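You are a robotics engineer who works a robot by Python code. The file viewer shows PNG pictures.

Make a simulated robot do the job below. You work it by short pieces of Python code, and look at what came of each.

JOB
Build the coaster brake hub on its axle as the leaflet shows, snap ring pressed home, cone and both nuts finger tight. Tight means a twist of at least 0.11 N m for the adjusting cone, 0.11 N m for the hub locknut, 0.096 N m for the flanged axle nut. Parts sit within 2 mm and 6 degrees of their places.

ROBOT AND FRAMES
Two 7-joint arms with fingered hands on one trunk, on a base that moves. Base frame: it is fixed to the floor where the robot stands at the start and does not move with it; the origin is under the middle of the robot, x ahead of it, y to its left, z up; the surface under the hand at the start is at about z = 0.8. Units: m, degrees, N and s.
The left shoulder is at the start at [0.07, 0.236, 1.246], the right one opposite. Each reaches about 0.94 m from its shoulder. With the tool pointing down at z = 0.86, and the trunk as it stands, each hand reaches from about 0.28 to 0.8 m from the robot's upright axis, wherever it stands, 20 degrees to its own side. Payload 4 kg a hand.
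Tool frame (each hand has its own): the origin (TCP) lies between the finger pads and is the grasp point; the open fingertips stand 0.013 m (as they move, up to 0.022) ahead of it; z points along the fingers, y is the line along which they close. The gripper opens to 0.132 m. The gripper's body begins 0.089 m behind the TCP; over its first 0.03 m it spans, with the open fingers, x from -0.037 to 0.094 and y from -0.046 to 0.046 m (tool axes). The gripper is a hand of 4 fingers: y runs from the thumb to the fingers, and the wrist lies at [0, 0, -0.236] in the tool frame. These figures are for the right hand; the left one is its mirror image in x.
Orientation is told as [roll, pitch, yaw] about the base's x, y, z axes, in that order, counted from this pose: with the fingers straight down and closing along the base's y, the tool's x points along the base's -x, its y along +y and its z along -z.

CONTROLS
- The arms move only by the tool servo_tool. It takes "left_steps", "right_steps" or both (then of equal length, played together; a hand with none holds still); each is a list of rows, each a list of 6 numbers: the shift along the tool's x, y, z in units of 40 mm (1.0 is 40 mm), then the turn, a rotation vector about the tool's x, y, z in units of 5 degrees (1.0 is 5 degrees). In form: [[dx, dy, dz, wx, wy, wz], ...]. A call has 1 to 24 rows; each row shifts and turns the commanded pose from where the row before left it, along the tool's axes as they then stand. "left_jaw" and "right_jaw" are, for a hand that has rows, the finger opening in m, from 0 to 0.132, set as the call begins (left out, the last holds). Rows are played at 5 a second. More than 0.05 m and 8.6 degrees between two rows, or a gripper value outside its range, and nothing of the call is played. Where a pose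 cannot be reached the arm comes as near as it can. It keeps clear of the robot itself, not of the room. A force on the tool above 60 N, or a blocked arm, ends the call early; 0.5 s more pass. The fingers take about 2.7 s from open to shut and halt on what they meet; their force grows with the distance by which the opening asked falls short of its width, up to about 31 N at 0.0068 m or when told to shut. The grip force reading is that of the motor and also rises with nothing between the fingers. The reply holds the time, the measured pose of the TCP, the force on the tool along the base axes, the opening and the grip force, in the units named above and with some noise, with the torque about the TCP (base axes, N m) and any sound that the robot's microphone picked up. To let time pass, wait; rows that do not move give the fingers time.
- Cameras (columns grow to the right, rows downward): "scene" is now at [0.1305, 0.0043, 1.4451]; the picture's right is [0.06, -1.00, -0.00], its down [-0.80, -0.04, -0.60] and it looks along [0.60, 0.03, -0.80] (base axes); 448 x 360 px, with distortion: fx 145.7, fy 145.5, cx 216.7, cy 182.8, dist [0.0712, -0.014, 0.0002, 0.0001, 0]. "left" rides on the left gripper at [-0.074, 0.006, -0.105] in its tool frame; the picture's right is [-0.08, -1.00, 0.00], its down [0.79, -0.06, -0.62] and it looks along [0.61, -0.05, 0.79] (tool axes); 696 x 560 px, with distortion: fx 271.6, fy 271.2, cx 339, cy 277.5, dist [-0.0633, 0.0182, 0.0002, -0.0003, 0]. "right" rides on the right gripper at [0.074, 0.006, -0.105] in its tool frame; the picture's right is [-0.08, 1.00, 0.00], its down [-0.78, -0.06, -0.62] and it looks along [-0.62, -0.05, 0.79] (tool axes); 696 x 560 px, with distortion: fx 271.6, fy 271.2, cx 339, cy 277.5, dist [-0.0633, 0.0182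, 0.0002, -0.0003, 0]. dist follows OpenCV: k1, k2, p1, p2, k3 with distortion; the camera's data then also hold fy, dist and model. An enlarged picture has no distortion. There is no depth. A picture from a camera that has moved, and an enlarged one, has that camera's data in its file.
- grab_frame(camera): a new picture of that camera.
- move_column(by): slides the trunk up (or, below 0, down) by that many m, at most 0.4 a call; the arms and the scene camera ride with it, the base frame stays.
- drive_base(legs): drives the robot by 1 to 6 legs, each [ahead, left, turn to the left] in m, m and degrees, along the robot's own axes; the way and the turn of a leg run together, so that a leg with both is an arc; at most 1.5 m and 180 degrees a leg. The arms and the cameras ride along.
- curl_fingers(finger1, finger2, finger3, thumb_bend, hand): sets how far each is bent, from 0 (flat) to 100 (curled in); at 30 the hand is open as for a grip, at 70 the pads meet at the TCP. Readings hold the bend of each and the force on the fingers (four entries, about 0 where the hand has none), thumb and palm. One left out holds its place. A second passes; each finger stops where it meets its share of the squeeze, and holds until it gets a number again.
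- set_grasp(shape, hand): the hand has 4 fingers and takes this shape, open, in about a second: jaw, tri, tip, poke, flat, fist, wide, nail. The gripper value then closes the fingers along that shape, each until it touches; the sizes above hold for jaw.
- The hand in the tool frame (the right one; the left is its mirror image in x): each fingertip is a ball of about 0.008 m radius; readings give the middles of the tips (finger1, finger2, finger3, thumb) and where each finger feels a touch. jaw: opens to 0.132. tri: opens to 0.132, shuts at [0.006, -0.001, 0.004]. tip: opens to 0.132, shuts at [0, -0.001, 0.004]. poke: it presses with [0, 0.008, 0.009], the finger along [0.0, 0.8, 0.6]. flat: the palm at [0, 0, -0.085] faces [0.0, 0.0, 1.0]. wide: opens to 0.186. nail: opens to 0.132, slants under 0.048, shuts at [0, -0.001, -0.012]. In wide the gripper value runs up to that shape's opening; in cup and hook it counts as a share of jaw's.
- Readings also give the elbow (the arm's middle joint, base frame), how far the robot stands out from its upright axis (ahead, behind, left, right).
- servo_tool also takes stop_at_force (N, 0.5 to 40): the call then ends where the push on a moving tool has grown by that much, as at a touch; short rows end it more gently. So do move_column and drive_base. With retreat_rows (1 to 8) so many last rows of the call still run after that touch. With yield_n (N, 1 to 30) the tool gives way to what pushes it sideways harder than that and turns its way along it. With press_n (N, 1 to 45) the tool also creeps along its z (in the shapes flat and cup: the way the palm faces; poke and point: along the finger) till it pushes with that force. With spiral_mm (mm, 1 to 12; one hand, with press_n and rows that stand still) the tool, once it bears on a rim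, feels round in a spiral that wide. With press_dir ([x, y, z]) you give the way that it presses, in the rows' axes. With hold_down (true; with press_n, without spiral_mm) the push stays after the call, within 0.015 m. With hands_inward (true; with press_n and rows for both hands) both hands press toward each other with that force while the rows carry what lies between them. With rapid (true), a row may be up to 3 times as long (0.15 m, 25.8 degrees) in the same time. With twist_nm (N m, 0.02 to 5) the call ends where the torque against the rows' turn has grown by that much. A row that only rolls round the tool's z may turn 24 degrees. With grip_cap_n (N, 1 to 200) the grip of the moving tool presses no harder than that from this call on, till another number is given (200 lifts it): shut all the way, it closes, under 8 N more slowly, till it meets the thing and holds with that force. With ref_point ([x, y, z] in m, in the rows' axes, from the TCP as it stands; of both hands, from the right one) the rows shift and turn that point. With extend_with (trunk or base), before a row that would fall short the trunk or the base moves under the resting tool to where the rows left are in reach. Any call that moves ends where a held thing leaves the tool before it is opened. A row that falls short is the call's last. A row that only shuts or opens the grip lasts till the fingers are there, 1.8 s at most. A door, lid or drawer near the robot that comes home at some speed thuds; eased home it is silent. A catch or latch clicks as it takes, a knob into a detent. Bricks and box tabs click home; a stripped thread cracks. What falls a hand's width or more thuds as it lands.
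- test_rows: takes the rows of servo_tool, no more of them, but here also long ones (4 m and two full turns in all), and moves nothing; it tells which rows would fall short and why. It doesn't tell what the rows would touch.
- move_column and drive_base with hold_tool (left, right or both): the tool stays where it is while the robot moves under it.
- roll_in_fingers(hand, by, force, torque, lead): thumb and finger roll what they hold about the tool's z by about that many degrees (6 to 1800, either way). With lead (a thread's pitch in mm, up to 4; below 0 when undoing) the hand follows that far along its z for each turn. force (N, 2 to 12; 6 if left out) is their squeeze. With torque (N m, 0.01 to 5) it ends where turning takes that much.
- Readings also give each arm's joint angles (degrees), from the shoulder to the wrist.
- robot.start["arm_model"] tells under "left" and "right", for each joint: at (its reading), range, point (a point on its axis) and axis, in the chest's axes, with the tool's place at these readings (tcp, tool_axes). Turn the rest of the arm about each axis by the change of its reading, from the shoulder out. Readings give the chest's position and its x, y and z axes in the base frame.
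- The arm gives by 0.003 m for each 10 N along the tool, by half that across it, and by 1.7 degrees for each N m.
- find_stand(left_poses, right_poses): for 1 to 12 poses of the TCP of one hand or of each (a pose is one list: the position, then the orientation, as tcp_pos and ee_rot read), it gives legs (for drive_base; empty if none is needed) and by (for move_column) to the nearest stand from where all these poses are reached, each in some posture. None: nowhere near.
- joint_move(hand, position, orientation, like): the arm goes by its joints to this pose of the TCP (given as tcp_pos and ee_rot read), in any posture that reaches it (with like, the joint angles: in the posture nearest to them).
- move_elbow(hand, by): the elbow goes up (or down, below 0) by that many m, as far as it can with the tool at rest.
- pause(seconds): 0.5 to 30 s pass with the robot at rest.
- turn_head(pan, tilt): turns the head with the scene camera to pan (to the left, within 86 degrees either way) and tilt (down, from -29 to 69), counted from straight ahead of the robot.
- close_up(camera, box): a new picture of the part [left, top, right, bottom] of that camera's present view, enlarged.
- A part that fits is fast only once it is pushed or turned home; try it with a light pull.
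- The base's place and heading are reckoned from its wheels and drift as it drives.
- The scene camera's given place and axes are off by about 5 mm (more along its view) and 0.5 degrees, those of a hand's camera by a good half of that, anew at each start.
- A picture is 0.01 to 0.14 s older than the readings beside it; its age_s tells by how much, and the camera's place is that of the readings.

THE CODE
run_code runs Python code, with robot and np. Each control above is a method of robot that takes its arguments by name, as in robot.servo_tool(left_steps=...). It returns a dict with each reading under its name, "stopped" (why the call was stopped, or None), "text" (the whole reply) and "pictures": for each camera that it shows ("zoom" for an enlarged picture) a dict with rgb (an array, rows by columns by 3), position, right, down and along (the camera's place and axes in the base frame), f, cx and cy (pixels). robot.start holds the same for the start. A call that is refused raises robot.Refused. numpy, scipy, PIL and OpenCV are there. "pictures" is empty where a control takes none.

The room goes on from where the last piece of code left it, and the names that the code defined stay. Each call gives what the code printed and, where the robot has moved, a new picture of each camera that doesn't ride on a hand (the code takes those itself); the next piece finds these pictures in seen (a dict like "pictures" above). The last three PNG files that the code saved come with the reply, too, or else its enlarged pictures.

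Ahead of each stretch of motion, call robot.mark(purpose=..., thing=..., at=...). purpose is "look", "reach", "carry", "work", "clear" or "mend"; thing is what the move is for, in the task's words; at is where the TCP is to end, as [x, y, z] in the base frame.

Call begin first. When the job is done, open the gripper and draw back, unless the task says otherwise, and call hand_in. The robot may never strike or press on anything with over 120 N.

Request:
begin()

```text
The code runs in /workdir/runs/start0.
t: 0.0
left_tcp_pos: [0.4401, 0.2049, 1.1815]
left_ee_rot: [-0.1, 0.1, 0.1]
left_force: [-0.3, 0.1, -0.9]
left_moment: [0.02, -0.01, -0.04]
left_opening: 0.1321
left_grasp_force: 0.0
left_shape: jaw
left_bend: [30.0, 30.0, 30.0, 30.0]
left_finger forces: [0.0, 0.1, 0.2, 0.1, 0.0, 0.0]
left_fingertips: [[-0.0228, 0.0741, 0.0052], [0.0001, 0.0748, 0.0041], [0.0229, 0.0739, 0.0051], [0.0, -0.0762, 0.0044]]
left_joint angles: [145.9, 38.3, -116.3, 114.8, -83.7, 42.7, -111.3]
left_elbow: [0.2443, 0.4268, 1.4788]
right_tcp_pos: [0.4489, -0.1829, 1.1197]
right_ee_rot: [0.0, 0.1, 0.0]
right_force: [-0.2, -0.3, 0.4]
right_moment: [-0.03, -0.05, 0.02]
right_opening: 0.1321
right_grasp_force: 0.1
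right_shape: jaw
right_bend: [30.0, 30.0, 30.0, 30.0]
right_finger forces: [0.0, 0.0, 0.0, 0.0, 0.0, 0.0]
right_fingertips: [[0.0228, 0.0739, 0.0053], [-0.0002, 0.0743, 0.0048], [-0.0235, 0.0741, 0.005], [0.0005, -0.0754, 0.0042]]
right_joint angles: [132.4, 38.9, -108.4, 117.4, -83.7, 32.8, 75.1]
right_elbow: [0.2901, -0.4327, 1.4351]
trunk travel left (down, up): [-0.725, 0.215]
robot x, y, heading: [0.0005, 0.001, 0.1]
stands out: [0.54, 0.288, 0.507, 0.505]
chest position: [0.0049, 0.0002, 1.2454]
chest axes: [[1.0, 0.0, -0.0031], [0.0, 1.0, -0.0001], [0.0031, 0.0001, 1.0]]
head pan, tilt: [3.2, 53.1]
at 0 s; pictures: scene
```

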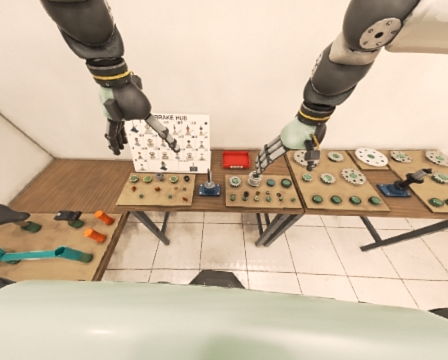

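```python
from PIL import Image
print(robot.start.keys())
print(robot.start['arm_model'])
def save(p,name):
    Image.fromarray(p['rgb']).save(name)
r=robot.close_up(camera='scene',box=[125,105,215,178]); 
print(r['text']); print({k:(v if k!='rgb' else v.shape) for k,v in r['pictures']['zoom'].items()})
save(r['pictures']['zoom'],'a.png')
r=robot.close_up(camera='scene',box=[112,160,212,215]); save(r['pictures']['zoom'],'b.png')
r=robot.close_up(camera='scene',box=[205,145,305,215]); save(r['pictures']['zoom'],'c.png')
```

```text
dict_keys(['stopped', 'text', 't', 'left_tcp_pos', 'left_ee_rot', 'left_force', 'left_moment', 'left_opening', 'left_grasp_force', 'left_shape', 'left_bend', 'left_finger forces', 'left_fingertips', 'left_joint angles', 'left_elbow', 'right_tcp_pos', 'right_ee_rot', 'right_force', 'right_moment', 'right_opening', 'right_grasp_force', 'right_shape', 'right_bend', 'right_finger forces', 'right_fingertips', 'right_joint angles', 'right_elbow', 'trunk travel left (down, up)', 'robot x, y, heading', 'stands out', 'chest position', 'chest axes', 'head pan, tilt', 'pictures', 'arm_model'])
{'left': {'at': [145.95, 38.33, -116.31, 114.79, -83.71, 42.66, -111.33], 'range': [[-66.0, 170.0], [-23.0, 147.0], [-147.0, 147.0], [2.0, 144.0], [-84.0, 84.0], [-115.0, 115.0], [-172.0, 172.0]], 'point': [[0.0662, 0.1622, 0.0005], [0.0662, 0.2354, 0.0005], [0.1117, 0.3001, 0.0684], [0.2393, 0.4288, 0.2335], [0.3817, 0.1855, 0.2329], [0.4316, 0.2049, 0.1754], [0.4319, 0.2049, 0.1204]], 'axis': [[0.0, -1.0, -0.0001], [-0.8303, 0.0, 0.5574], [-0.4372, -0.6202, -0.6513], [0.591, 0.3478, -0.7279], [-0.6812, -0.2682, -0.6812], [-0.3647, 0.9311, -0.0019], [-0.0052, 0.0, 1.0]], 'slides': [False, False, False, False, False, False, False], 'tcp': [0.4328, 0.2049, -0.0609],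 'tool_axes': [[-1.0, -0.001, -0.0052], [-0.001, 1.0, 0.0], [0.0052, 0.0, -1.0]]}, 'right': {'at': [132.38, 38.86, -108.35, 117.41, -83.68, 32.82, 75.07], 'range': [[-66.0, 170.0], [-23.0, 147.0], [-147.0, 147.0], [2.0, 144.0], [-84.0, 84.0], [-115.0, 115.0], [-172.0, 172.0]], 'point': [[0.0662, -0.1623, 0.0005], [0.0662, -0.2356, 0.0005], [0.1259, -0.301, 0.0553], [0.2858, -0.4304, 0.1888], [0.3993, -0.1724, 0.1805], [0.4408, -0.1834, 0.1148], [0.4411, -0.1834, 0.0598]], 'axis': [[0.0, -1.0, -0.0001], [0.6763, 0.0, -0.7366], [0.5736, -0.6275, 0.5266], [-0.4964, 0.2451, 0.8328], [0.8091, -0.2168, 0.5462], [0.2579, 0.9662, 0.0015], [0.0052, 0.0001, -1.0]], 'slides': [False, False, False, False, False, False, False], 'tcp': [0.442, -0.1833, -0.1216], 'tool_axes': [[-1.0, 0.0002, -0.0052], [0.0002, 1.0, 0.0001], [0.0052, 0.0001, -1.0]]}}
4.99 times; it has an f, cx and cy of its own
{'position': array([0.1305, 0.0043, 1.4451]), 'right': array([ 5.570e-02, -9.984e-01, -1.000e-04]), 'down': array([-0.8004, -0.0446, -0.5977]), 'along': array([ 0.5968,  0.0334, -0.8017]), 'f': 726.8, 'cx': 451.3, 'cy': 381.7, 'age_s': 0.034, 'rgb': (358, 448, 3)}
at 0 s; pictures: a.png, b.png, c.png
```

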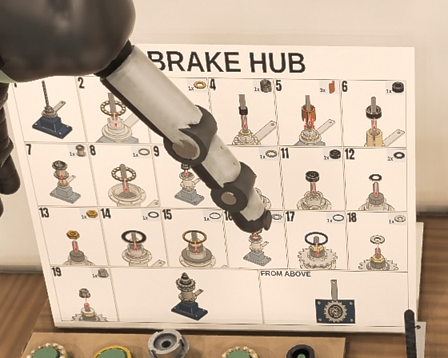

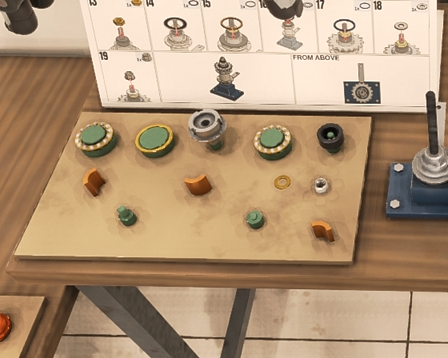

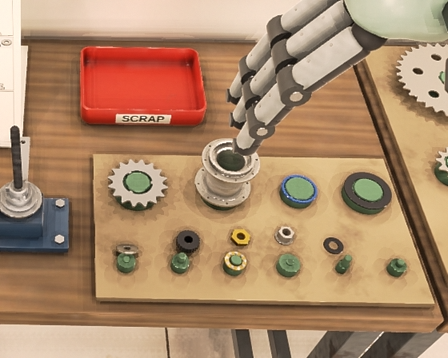

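```python
for c in ['left','right']:
    r=robot.grab_frame(camera=c); p=r['pictures'][c]; save(p,c+'.png'); print({k:(v if k!='rgb' else v.shape) for k,v in p.items()})
```

```text
{'position': array([0.5148, 0.2113, 1.2864]), 'right': array([ 7.790e-02, -9.969e-01, -8.000e-04]), 'down': array([-0.7839, -0.0617,  0.6177]), 'along': array([-0.6159, -0.0475, -0.7864]), 'f': 271.6, 'cx': 339.0, 'cy': 277.5, 'fy': 271.2, 'dist': array([-0.0633,  0.0182,  0.0002, -0.0003,  0.    ]), 'model': 'radial', 'age_s': 0.042, 'rgb': (560, 696, 3)}
{'position': array([ 0.375 , -0.1773,  1.2256]), 'right': array([ 7.80e-02,  9.97e-01, -1.00e-04]), 'down': array([ 0.7849, -0.0614,  0.6165]), 'along': array([ 0.6146, -0.0481, -0.7874]), 'f': 271.6, 'cx': 339.0, 'cy': 277.5, 'fy': 271.2, 'dist': array([-0.0633,  0.0182,  0.0002, -0.0003,  0.    ]), 'model': 'radial', 'age_s': 0.041, 'rgb': (560, 696, 3)}
at 0 s; pictures: left.png, right.png
```

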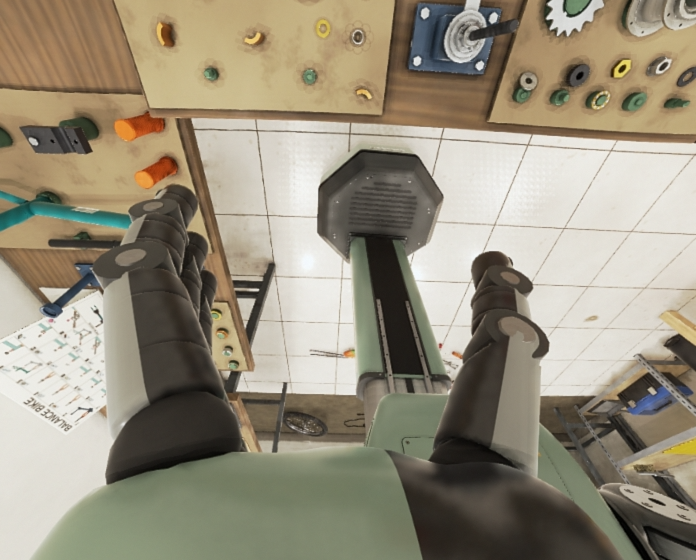

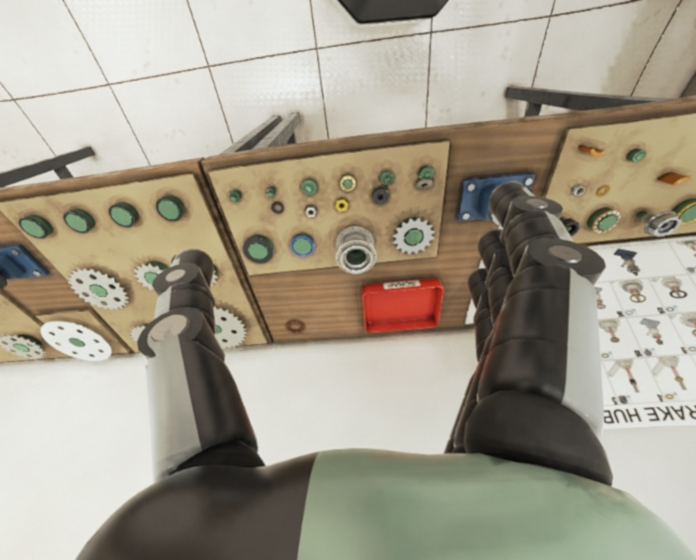

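```python
def zoom(cam,box,name=None,rot=False,scale=1):
    r=robot.close_up(camera=cam,box=[int(b) for b in box]); p=r['pictures']['zoom']
    if name:
        im=Image.fromarray(p['rgb'])
        if rot: im=im.rotate(180)
        if scale!=1: im=im.resize((int(im.width*scale),int(im.height*scale)),Image.LANCZOS)
        im.save(name)
    return p
p=zoom('right',[320,140,460,280],'a.png',True,1.5)
p=zoom('right',[210,150,350,280],'b.png',True,1.5)
p=zoom('right',[580,240,696,440],'c.png',True,1.8)
```

```text
at 0 s; pictures: a.png, b.png, c.png
```

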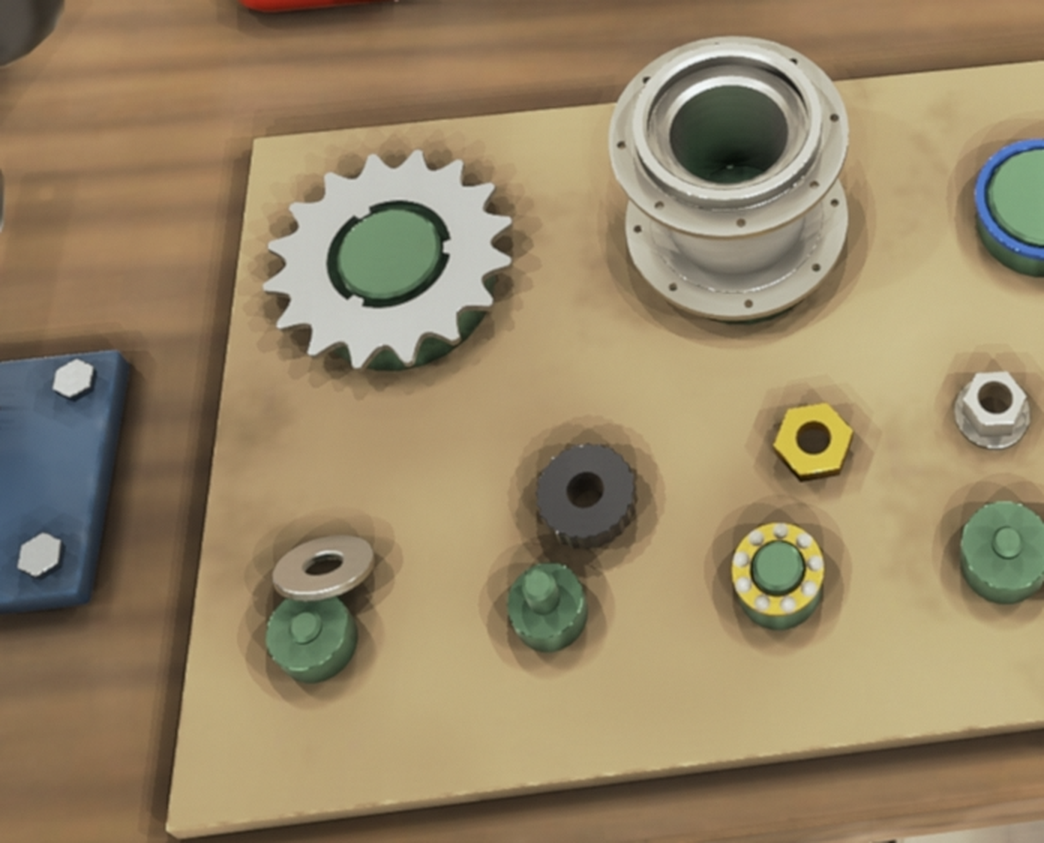

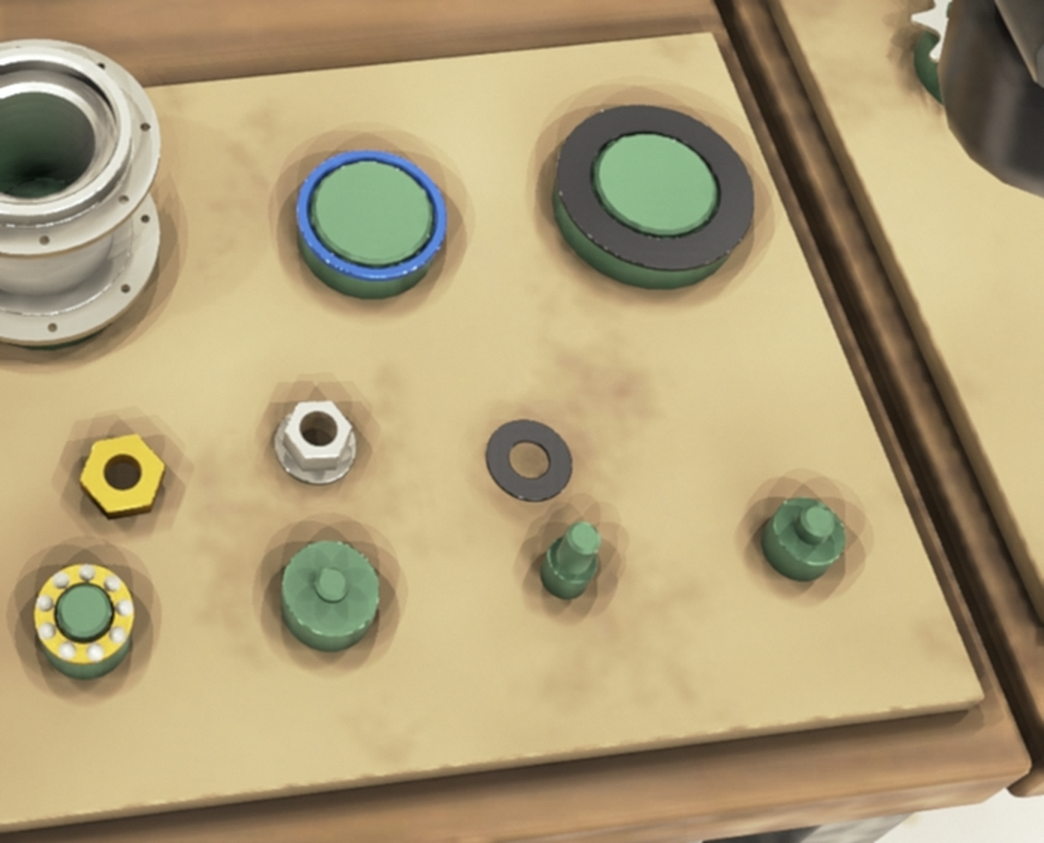

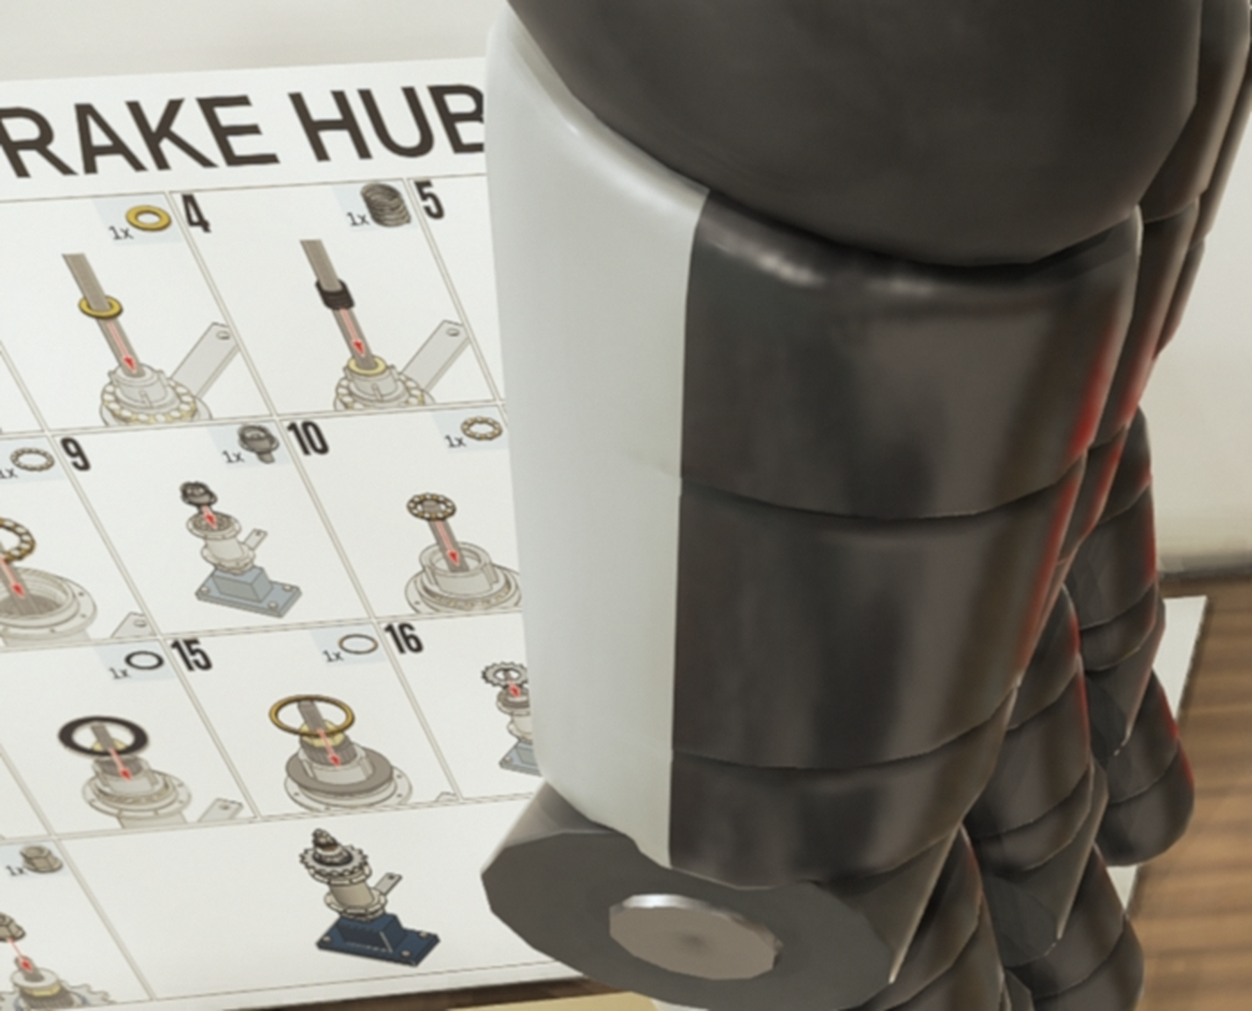

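```python
p=zoom('left',[400,0,530,100],'a.png',False,1.5)
p=zoom('left',[270,0,400,110],'b.png',False,1.5)
p=zoom('scene',[132,113,212,173],'c.png',False,2.5)
```

```text
at 0 s; pictures: a.png, b.png, c.png
```

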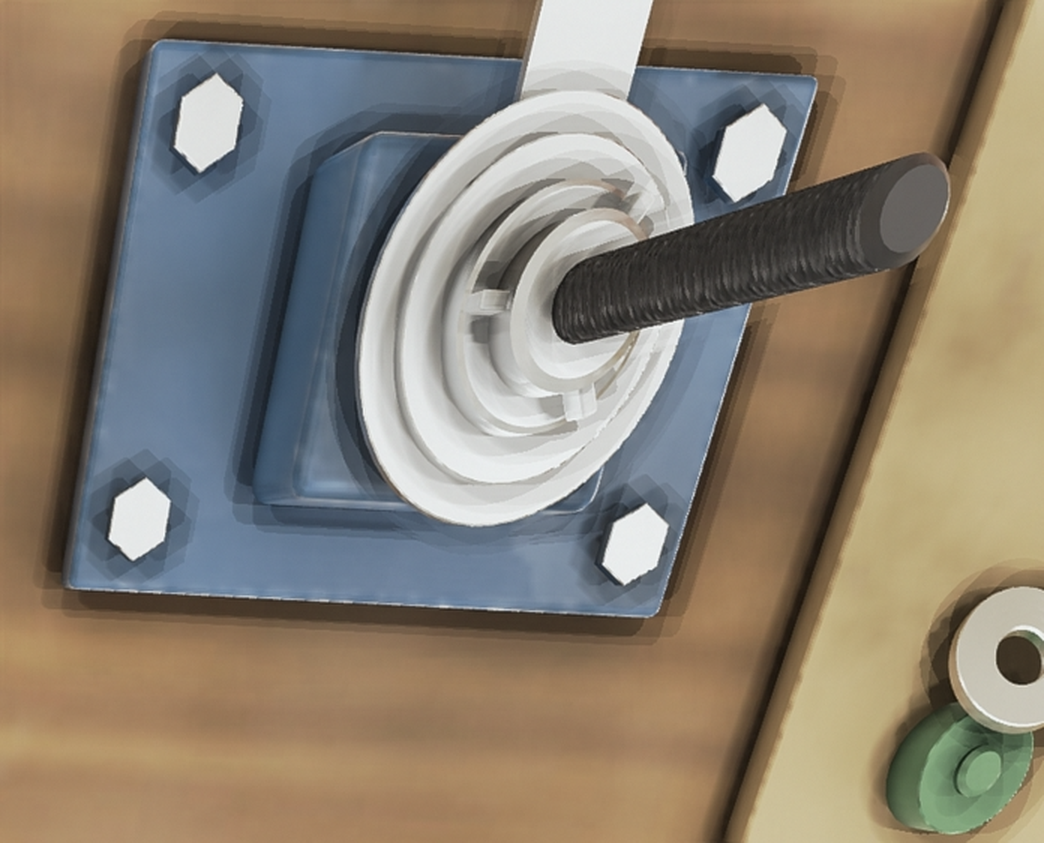

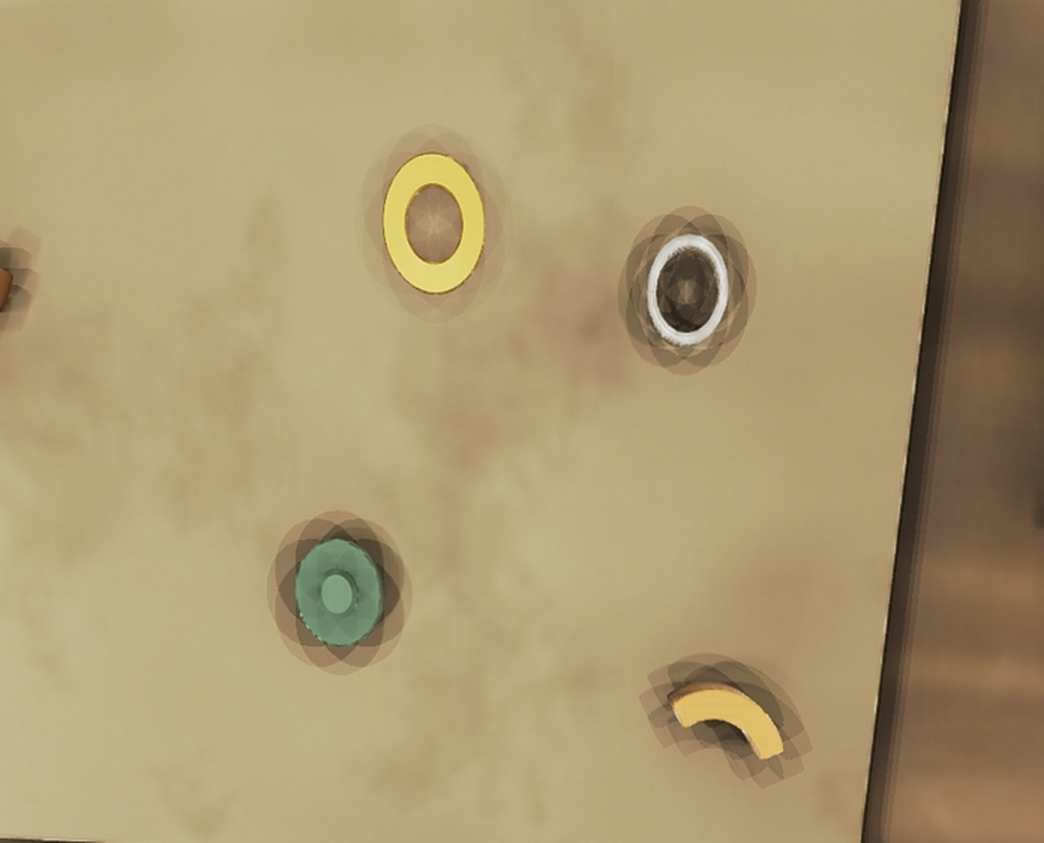

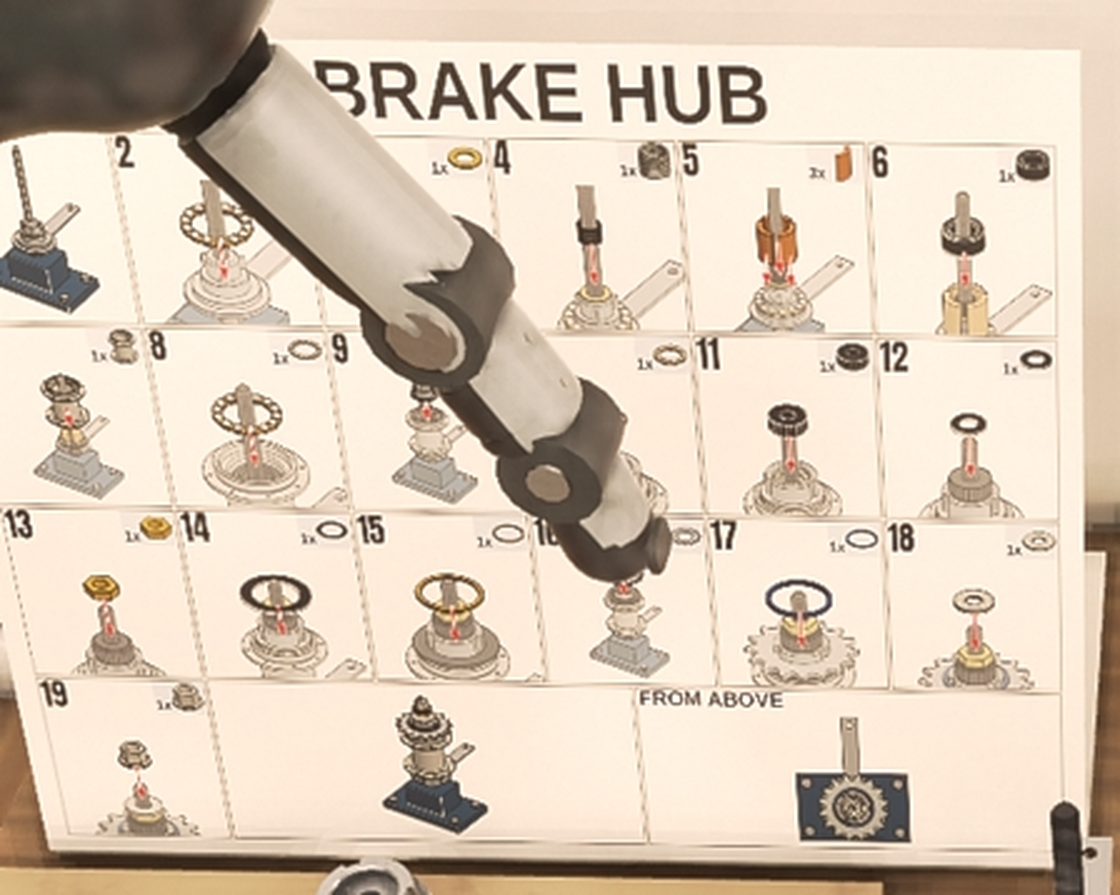

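```python
import cv2, pickle, os
from scipy.spatial.transform import Rotation as Rot
np.set_printoptions(precision=4,suppress=True,linewidth=160)
def ray(p,u,v):
    if 'dist' in p and p['dist'] is not None:
        K=np.array([[p['f'],0,p['cx']],[0,p.get('fy',p['f']),p['cy']],[0,0,1]])
        x,y=cv2.undistortPoints(np.array([[[u,v]]],float),K,np.array(p['dist']))[0,0]
    else:
        x=(u-p['cx'])/p['f']; y=(v-p['cy'])/p.get('fy',p['f'])
    d=x*np.array(p['right'])+y*np.array(p['down'])+np.array(p['along'])
    return np.array(p['position']),d/np.linalg.norm(d)
def proj(p,X):
    X=np.atleast_2d(X)-p['position']
    c=np.stack([X@p['right'],X@p['down'],X@p['along']],1)
    x=c[:,0]/c[:,2]; y=c[:,1]/c[:,2]
    if 'dist' in p and p['dist'] is not None:
        k1,k2,p1,p2,k3=p['dist']; r2=x*x+y*y; s=1+k1*r2+k2*r2*r2+k3*r2**3
        x,y=x*s+2*p1*x*y+p2*(r2+2*x*x), y*s+p1*(r2+2*y*y)+2*p2*x*y
    return np.stack([p['f']*x+p['cx'],p.get('fy',p['f'])*y+p['cy']],1).squeeze()
def onz(p,u,v,z):
    o,d=ray(p,u,v); return o+d*(z-o[2])/d[2]
def tri(obs):
    A=np.zeros((3,3));b=np.zeros(3);rs=[]
    for p,u,v in obs:
        o,d=ray(p,u,v); M=np.eye(3)-np.outer(d,d); A+=M;b+=M@o; rs.append((o,M))
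    X=np.linalg.solve(A,b); return X,[round(float(np.linalg.norm(M@(X-o)))*1000,2) for o,M in rs]
P0={c:robot.grab_frame(camera=c)['pictures'][c] for c in ['scene','left','right']}
S1=zoom('scene',[112,160,187,220],'a.png',False,2)
S2=zoom('scene',[170,158,245,218],'b.png',False,2)
S3=zoom('scene',[225,158,300,218],'c.png',False,2)
for s in (S1,S2,S3): print({k:(v if k!='rgb' else v.shape) for k,v in s.items()})
```

```text
{'position': array([0.1305, 0.0043, 1.4451]), 'right': array([ 0.0557, -0.9984, -0.0001]), 'down': array([-0.8004, -0.0446, -0.5977]), 'along': array([ 0.5968,  0.0334, -0.8017]), 'f': 875.0, 'cx': 617.2, 'cy': 136.3, 'age_s': 0.034, 'rgb': (358, 448, 3)}
{'position': array([0.1305, 0.0043, 1.4451]), 'right': array([ 0.0557, -0.9984, -0.0001]), 'down': array([-0.8004, -0.0446, -0.5977]), 'along': array([ 0.5968,  0.0334, -0.8017]), 'f': 871.6, 'cx': 278.2, 'cy': 148.2, 'age_s': 0.034, 'rgb': (358, 448, 3)}
{'position': array([0.1305, 0.0043, 1.4451]), 'right': array([ 0.0557, -0.9984, -0.0001]), 'down': array([-0.8004, -0.0446, -0.5977]), 'along': array([ 0.5968,  0.0334, -0.8017]), 'f': 871.6, 'cx': -44.7, 'cy': 148.2, 'age_s': 0.034, 'rgb': (358, 448, 3)}
at 0 s; pictures: a.png, b.png, c.png
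```

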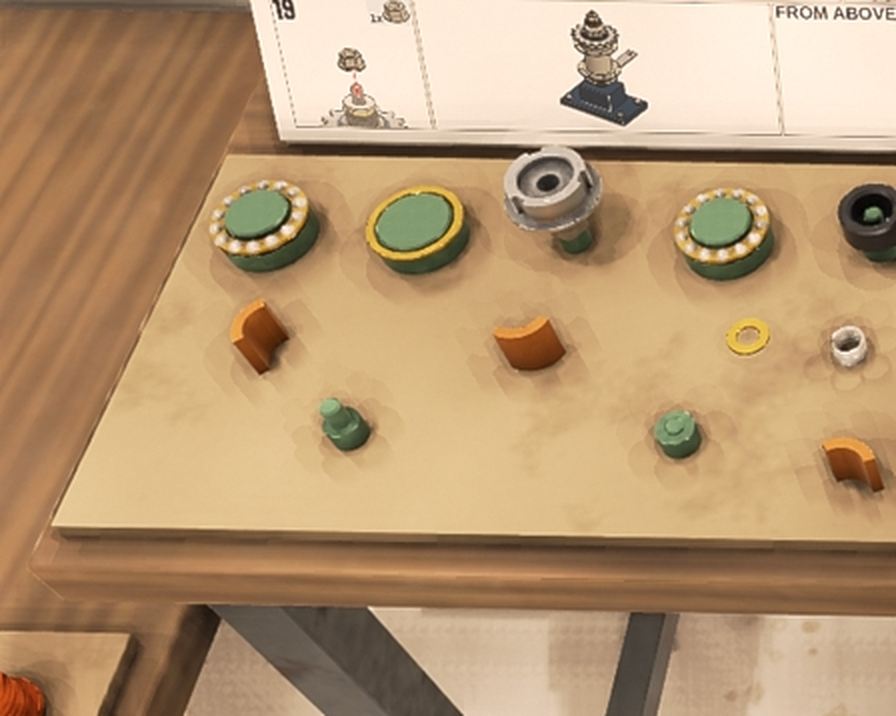

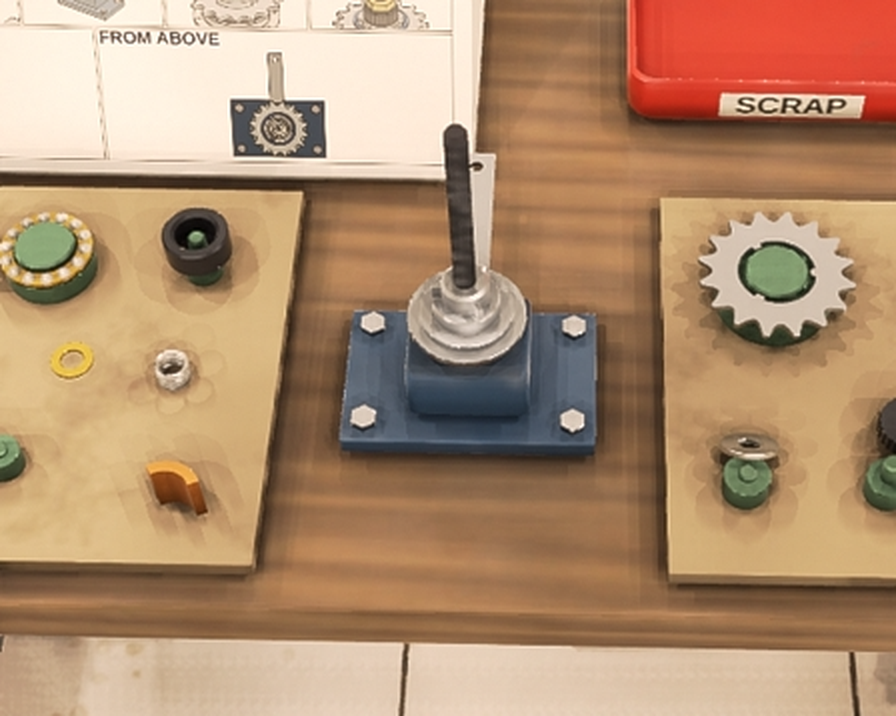

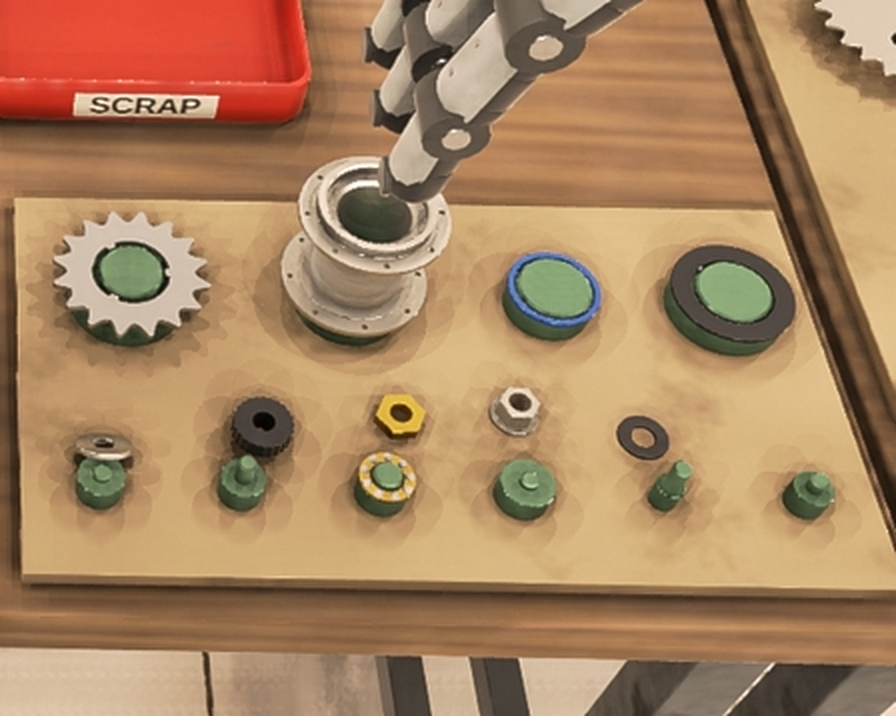

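```python
class V:
    def __init__(s,cam,box,name=None,rot=False,scale=1):
        s.p=zoom(cam,box,name,rot,scale); s.rot=rot; s.scale=scale
    def uv(s,u,v):
        u=(u+0.5)/s.scale-0.5; v=(v+0.5)/s.scale-0.5
        if s.rot:
            h,w=s.p['rgb'].shape[:2]; u=w-1-u; v=h-1-v
        return u,v
    def __call__(s,u,v): return (s.p,)+s.uv(u,v)
    def z(s,u,v,z): return onz(s.p,*s.uv(u,v),z)
s1=V('scene',[112,160,187,220],None,False,2); s2=V('scene',[170,158,245,218],None,False,2); s3=V('scene',[225,158,300,218],None,False,2)
l1=V('left',[400,0,530,100],None,False,1.5); l2=V('left',[270,0,400,110],None,False,1.5)
r1=V('right',[320,140,460,280],None,True,1.5); r2=V('right',[210,150,350,280],None,True,1.5)
print('tip',tri([s2(456,133),l1(906,208)]))
print('axle foot',tri([s2(464,281),l1(585,300)]))
print('b1',tri([s2(373,322),l1(208,122)]))
print('b2',tri([s2(574,325),l1(750,152),r1(73,379)]), tri([l1(750,152),r1(73,379)]))
print('b3',tri([s2(363,415),l1(140,518)]))
print('b4',tri([s2(572,419),l1(634,543),r1(39,555)]),tri([l1(634,543),r1(39,555)]))
print('brass washer',tri([s2(72,359),l2(434,223)]))
print('spring',tri([s2(172,364),l2(687,290)]))
print('sprocket stand',tri([s3(131,271),r1(389,252)]))
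print('ax washer',tri([s3(103,446),r1(323,566),l1(1020,658)]))
print('cone',tri([s3(264,422),r1(585,489)]))
print('locknut',tri([s3(400,412),r1(813,438)]))
print('flnut',tri([s3(518,402),r1(995,398)]))
print('blk washer',tri([s3(643,437),r2(529,460)]))
print('snap',tri([s3(555,287),r2(372,212)]))
print('dust',tri([s3(735,290),r2(657,183)]))
print('small ret',tri([s3(387,475),r1(778,566)]))
print('shell top',tri([s3(375,203),r1(730,120)]))
```

```text
tip (array([0.5603, 0.0633, 0.9691]), [2.91, 2.91])
axle foot (array([0.5603, 0.0635, 0.8797]), [3.6, 3.6])
b1 (array([0.584 , 0.1091, 0.8145]), [3.53, 3.53])
b2 (array([0.5869, 0.019 , 0.8129]), [3.27, 4.2, 2.32]) (array([0.5871, 0.0171, 0.8135]), [2.9, 2.9])
b3 (array([0.5342, 0.1073, 0.815 ]), [3.59, 3.59])
b4 (array([0.5371, 0.0173, 0.8127]), [3.32, 4.08, 2.21]) (array([0.5373, 0.0154, 0.8134]), [2.74, 2.74])
brass washer (array([0.5586, 0.2398, 0.8105]), [3.66, 3.66])
spring (array([0.5525, 0.1928, 0.8195]), [3.38, 3.38])
sprocket stand (array([ 0.614 , -0.0682,  0.8214]), [0.72, 0.72])
ax washer (array([ 0.5265, -0.0582,  0.8164]), [3.63, 1.62, 4.33])
cone (array([ 0.542 , -0.1247,  0.8129]), [0.66, 0.66])
locknut (array([ 0.5555, -0.1864,  0.8046]), [1.18, 1.18])
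flnut (array([ 0.5627, -0.2382,  0.8059]), [1.27, 1.27])
blk washer (array([ 0.5536, -0.2936,  0.7971]), [1.26, 1.26])
snap (array([ 0.6242, -0.2624,  0.8105]), [0.72, 0.72])
dust (array([ 0.629 , -0.3458,  0.808 ]), [1.05, 1.05])
small ret (array([ 0.5174, -0.1746,  0.8141]), [1.1, 1.1])
shell top (array([ 0.6228, -0.1692,  0.865 ]), [0.99, 0.99])
at 0 s; pictures: 023_zoom.png, 024_zoom.png, 025_zoom.png
```

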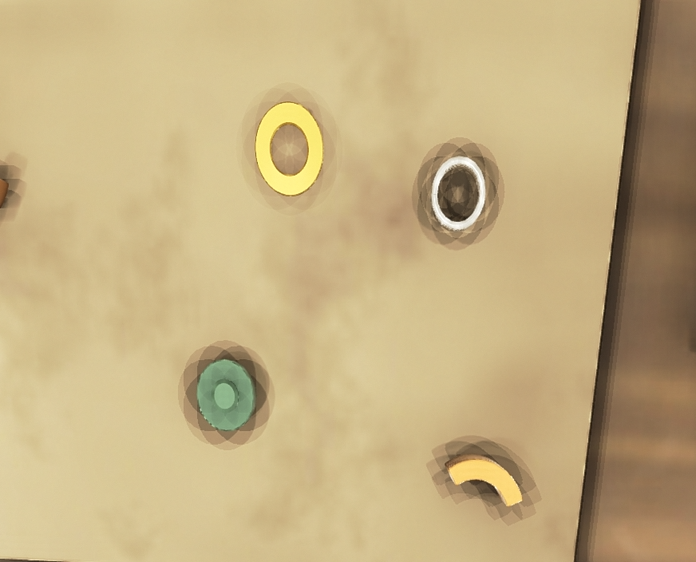

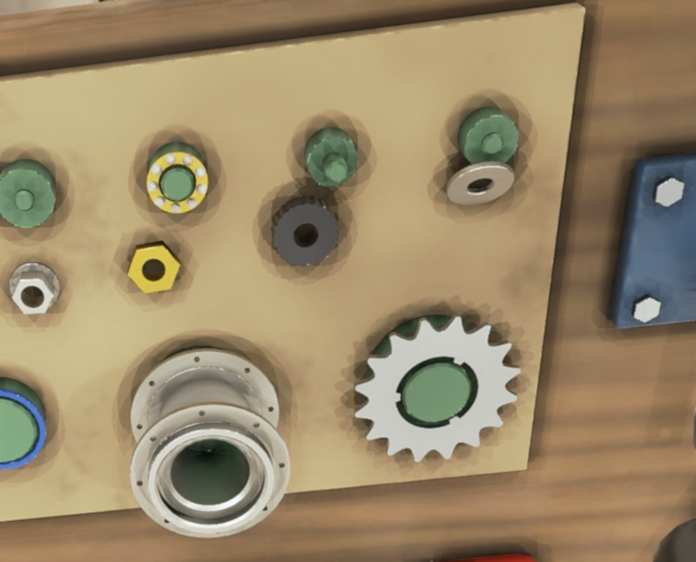

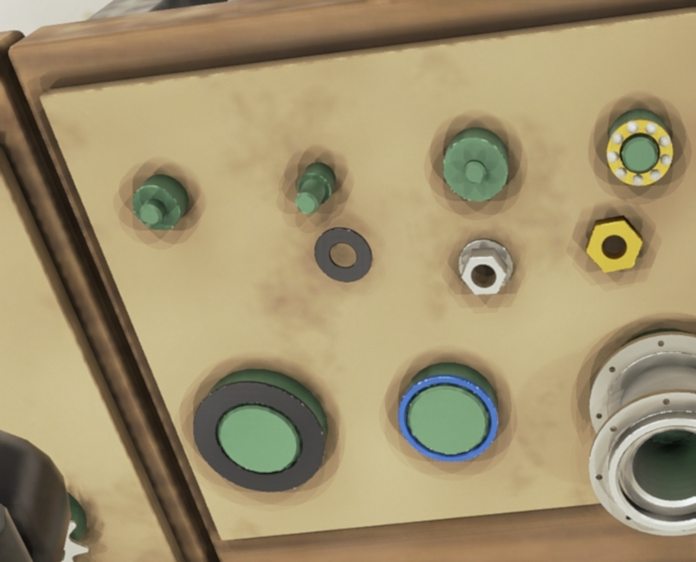

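```python
rl=V('right',[580,240,696,440],None,True,1.8)
sl=V('scene',[132,113,212,173],None,False,2.5)
print('4',tri([sl(502,158),rl(197,213)]))
print('15',tri([sl(371,530),rl(192,655)]))
print('final pic',tri([sl(421,700),rl(320,833)]))
print('R corner board',tri([sl(1105,553),rl(1207,597)]))
for n,(u,v),z in [('retA',(257,214),.822),('spacer',(412,221),.82),('driver',(548,182),.85),('retB',(720,222),.822),('clutch',(870,208),.84),('shoe1',(245,318),.83),('shoe2',(525,333),.83),('shoe3',(852,442),.83),('st1',(330,407),.83),('st2',(675,425),.82),('leaflet bl',(280,143),.80),('mat bl',(53,526),.805)]:
    print(n,s1.z(u,v,z))
print('leaflet br',s2.z(480,180,.80))
r=robot.grab_frame(camera='left'); print(r.keys(), r['text'])
for i in range(5):
    r=robot.grab_frame(camera='left'); p=r['pictures']['left']; print(p['position'],p['along'],p['right'])
print([m for m in dir(robot) if not m.startswith('_')])
print(robot.start['left_tcp_pos'],type(robot.start['left_tcp_pos']))
a=V('left',[130,0,290,110],'a.png',False,1.5)
b=V('right',[555,130,696,250],'b.png',True,1.5)
```

```text
4 (array([0.8054, 0.2877, 1.0283]), [1.28, 1.28])
15 (array([0.7359, 0.3514, 0.9132]), [1.84, 1.84])
final pic (array([0.7026, 0.3397, 0.8557]), [2.05, 2.05])
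R corner board (array([0.8772, 0.0842, 0.7928]), [1.54, 1.54])
retA [0.6031 0.477  0.822 ]
spacer [0.6045 0.4064 0.82  ]
driver [0.6067 0.3345 0.85  ]
retB [0.6102 0.2653 0.822 ]
clutch [0.6079 0.1931 0.84  ]
shoe1 [0.5406 0.4538 0.83  ]
shoe2 [0.5396 0.3312 0.83  ]
shoe3 [0.4937 0.1815 0.83  ]
st1 [0.4983 0.4008 0.83  ]
st2 [0.5036 0.2599 0.82  ]
leaflet bl [0.6637 0.4997 0.8   ]
mat bl [0.4502 0.5098 0.805 ]
leaflet br [0.6794 0.0724 0.8   ]
dict_keys(['stopped', 'text', 'taken', 'pictures']) taken
[0.5148 0.2113 1.2864] [-0.6159 -0.0475 -0.7864] [ 0.0779 -0.9969 -0.0008]
[0.5148 0.2113 1.2864] [-0.6159 -0.0475 -0.7864] [ 0.0779 -0.9969 -0.0008]
[0.5148 0.2113 1.2864] [-0.6159 -0.0475 -0.7864] [ 0.0779 -0.9969 -0.0008]
[0.5148 0.2113 1.2864] [-0.6159 -0.0475 -0.7864] [ 0.0779 -0.9969 -0.0008]
[0.5148 0.2113 1.2864] [-0.6159 -0.0475 -0.7864] [ 0.0779 -0.9969 -0.0008]
['Refused', 'start']
[0.4401, 0.2049, 1.1815] <class 'list'>
at 0 s; pictures: a.png, b.png
```

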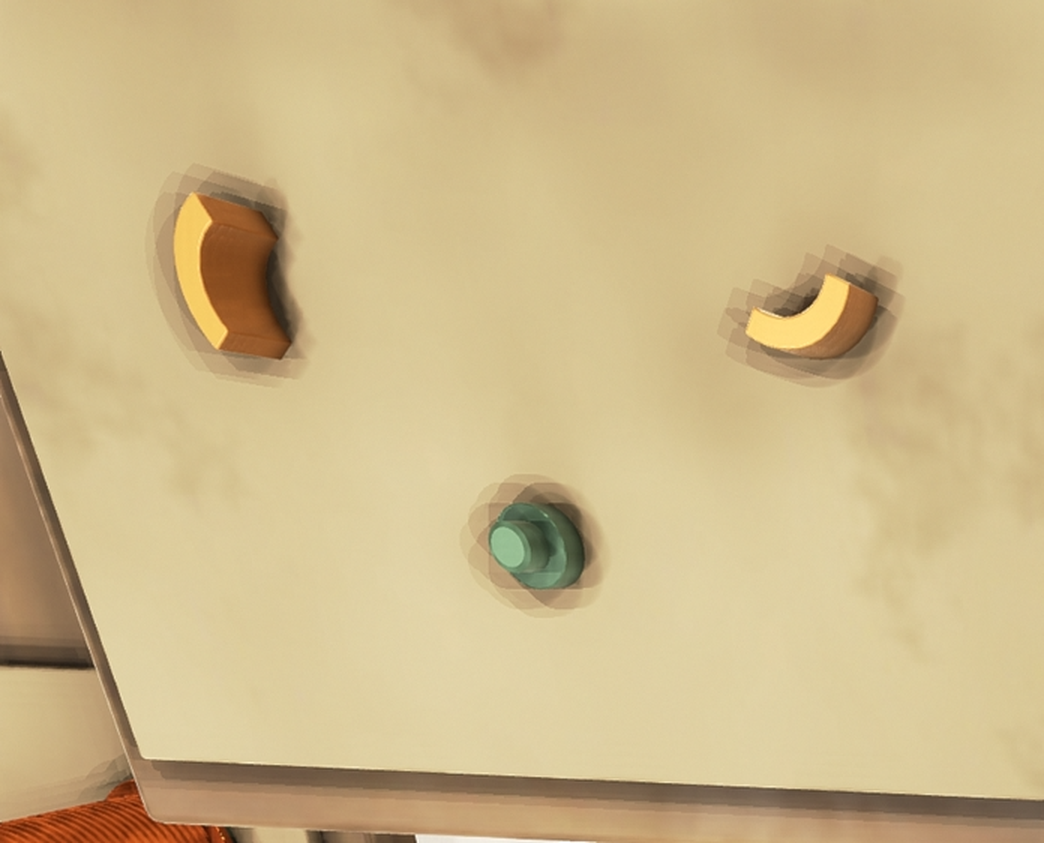

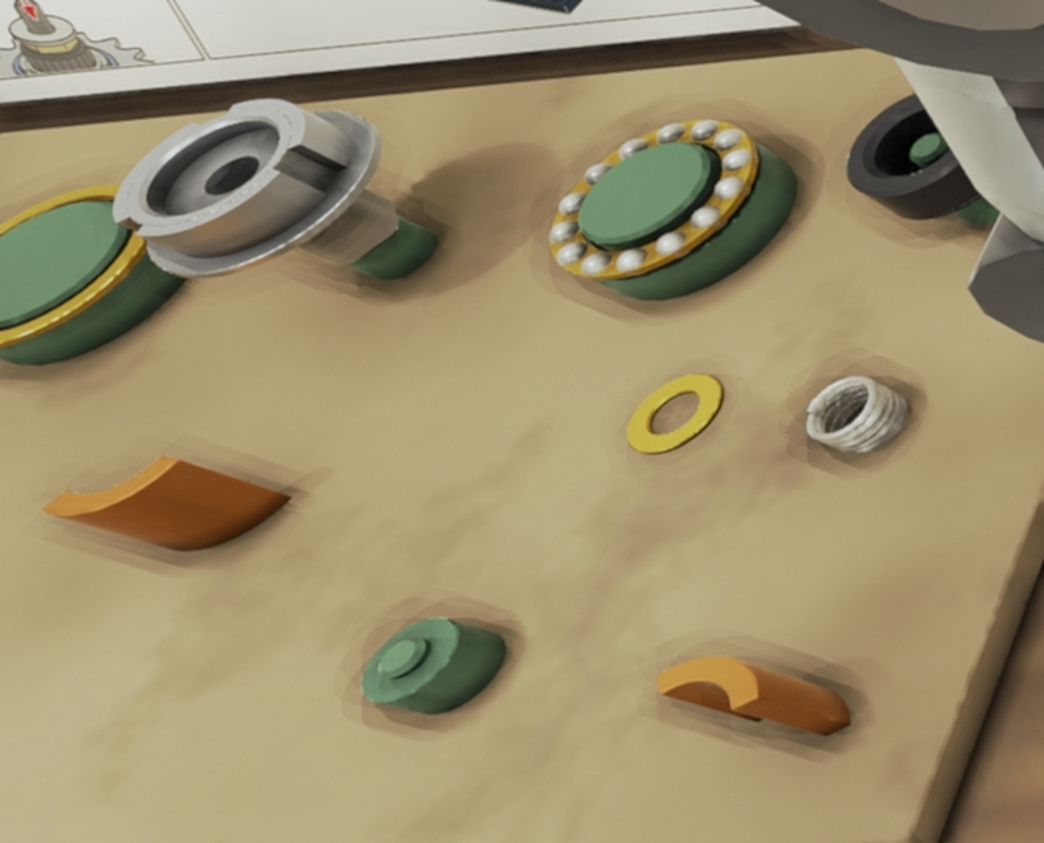

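```python
R0=np.diag([-1.,1,-1])
def Rrpy(rpy): return Rot.from_euler('xyz',rpy,degrees=True).as_matrix()@R0
def rpy(R): return Rot.from_matrix(R@R0.T).as_euler('xyz',degrees=True)
def Ryaw(yaw,tilt=0):
    # tilt about tool y (deg)
    return Rrpy([0,0,yaw])@Rot.from_euler('y',tilt,degrees=True).as_matrix()
ST=dict(robot.start); LOG=[]
def upd(r):
    global ST
    ST.update({k:v for k,v in r.items() if k!='pictures'}); LOG.append({k:v for k,v in r.items() if k!='pictures'}); return r
def pose(h): return np.array(ST[h+'_tcp_pos']),Rrpy(ST[h+'_ee_rot'])
def show(h,r=None):
    s=ST if r is None else r
    print('t',s['t'],'stop',s.get('stopped'),'| pos',s[h+'_tcp_pos'],'rot',s[h+'_ee_rot'],'F',s[h+'_force'],'M',s[h+'_moment'],'open',s[h+'_opening'],'grip',s[h+'_grasp_force'])
    print('   tips',s[h+'_fingertips'],'ff',s[h+'_finger forces'],'q',s[h+'_joint angles'])
    known=('t:','left_','right_','trunk','robot x','stands','chest','head')
    for l in s['text'].split('\n'):
        if not l.startswith(known) or 'touch' in l: print('   >>',l)
robot.mark(purpose='reach',thing='large ball retainer',at=[0.61,0.265,0.825])
r=upd(robot.set_grasp(shape='nail',hand='left')); print(r['text'])
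```

```text
t: 0.9
left_tcp_pos: [0.4404, 0.2049, 1.1818]
left_ee_rot: [-0.1, 0.1, 0.1]
left_force: [0.2, 0.0, -1.0]
left_moment: [-0.01, 0.0, -0.03]
left_opening: 0.1322
left_grasp_force: 0.0
left_shape: nail
left_bend: [3.0, 30.0, 3.0, 25.0]
left_finger forces: [0.0, 0.0, 0.0, 0.0, 0.0, 0.1]
left_fingertips: [[-0.0235, 0.0996, -0.0103], [0.0001, 0.0748, 0.0041], [0.0234, 0.0999, -0.0106], [0.0009, -0.0768, 0.0026]]
left_joint angles: [145.9, 38.3, -116.4, 114.6, -83.8, 42.7, -111.5]
left_elbow: [0.2443, 0.4268, 1.4788]
right_tcp_pos: [0.4492, -0.1829, 1.12]
right_ee_rot: [0.0, 0.1, 0.0]
right_force: [-0.7, 0.3, -0.4]
right_moment: [0.01, 0.01, -0.06]
right_opening: 0.1321
right_grasp_force: 0.1
right_shape: jaw
right_bend: [30.0, 30.0, 30.0, 30.0]
right_finger forces: [0.0, 0.0, 0.0, 0.0, 0.2, 0.1]
right_fingertips: [[0.0228, 0.0739, 0.0053], [-0.0002, 0.0743, 0.0048], [-0.0235, 0.0741, 0.005], [0.0005, -0.0754, 0.0042]]
right_joint angles: [132.4, 38.8, -108.4, 117.3, -83.7, 32.9, 75.0]
right_elbow: [0.2886, -0.4318, 1.4333]
trunk travel left (down, up): [-0.725, 0.215]
robot x, y, heading: [0.0005, 0.001, 0.1]
stands out: [0.541, 0.288, 0.506, 0.505]
chest position: [0.0049, 0.0002, 1.2454]
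chest axes: [[1.0, 0.0, -0.0031], [0.0, 1.0, 0.0], [0.0031, 0.0, 1.0]]
head pan, tilt: [3.2, 53.1]
at 1 s; pictures: scene
```

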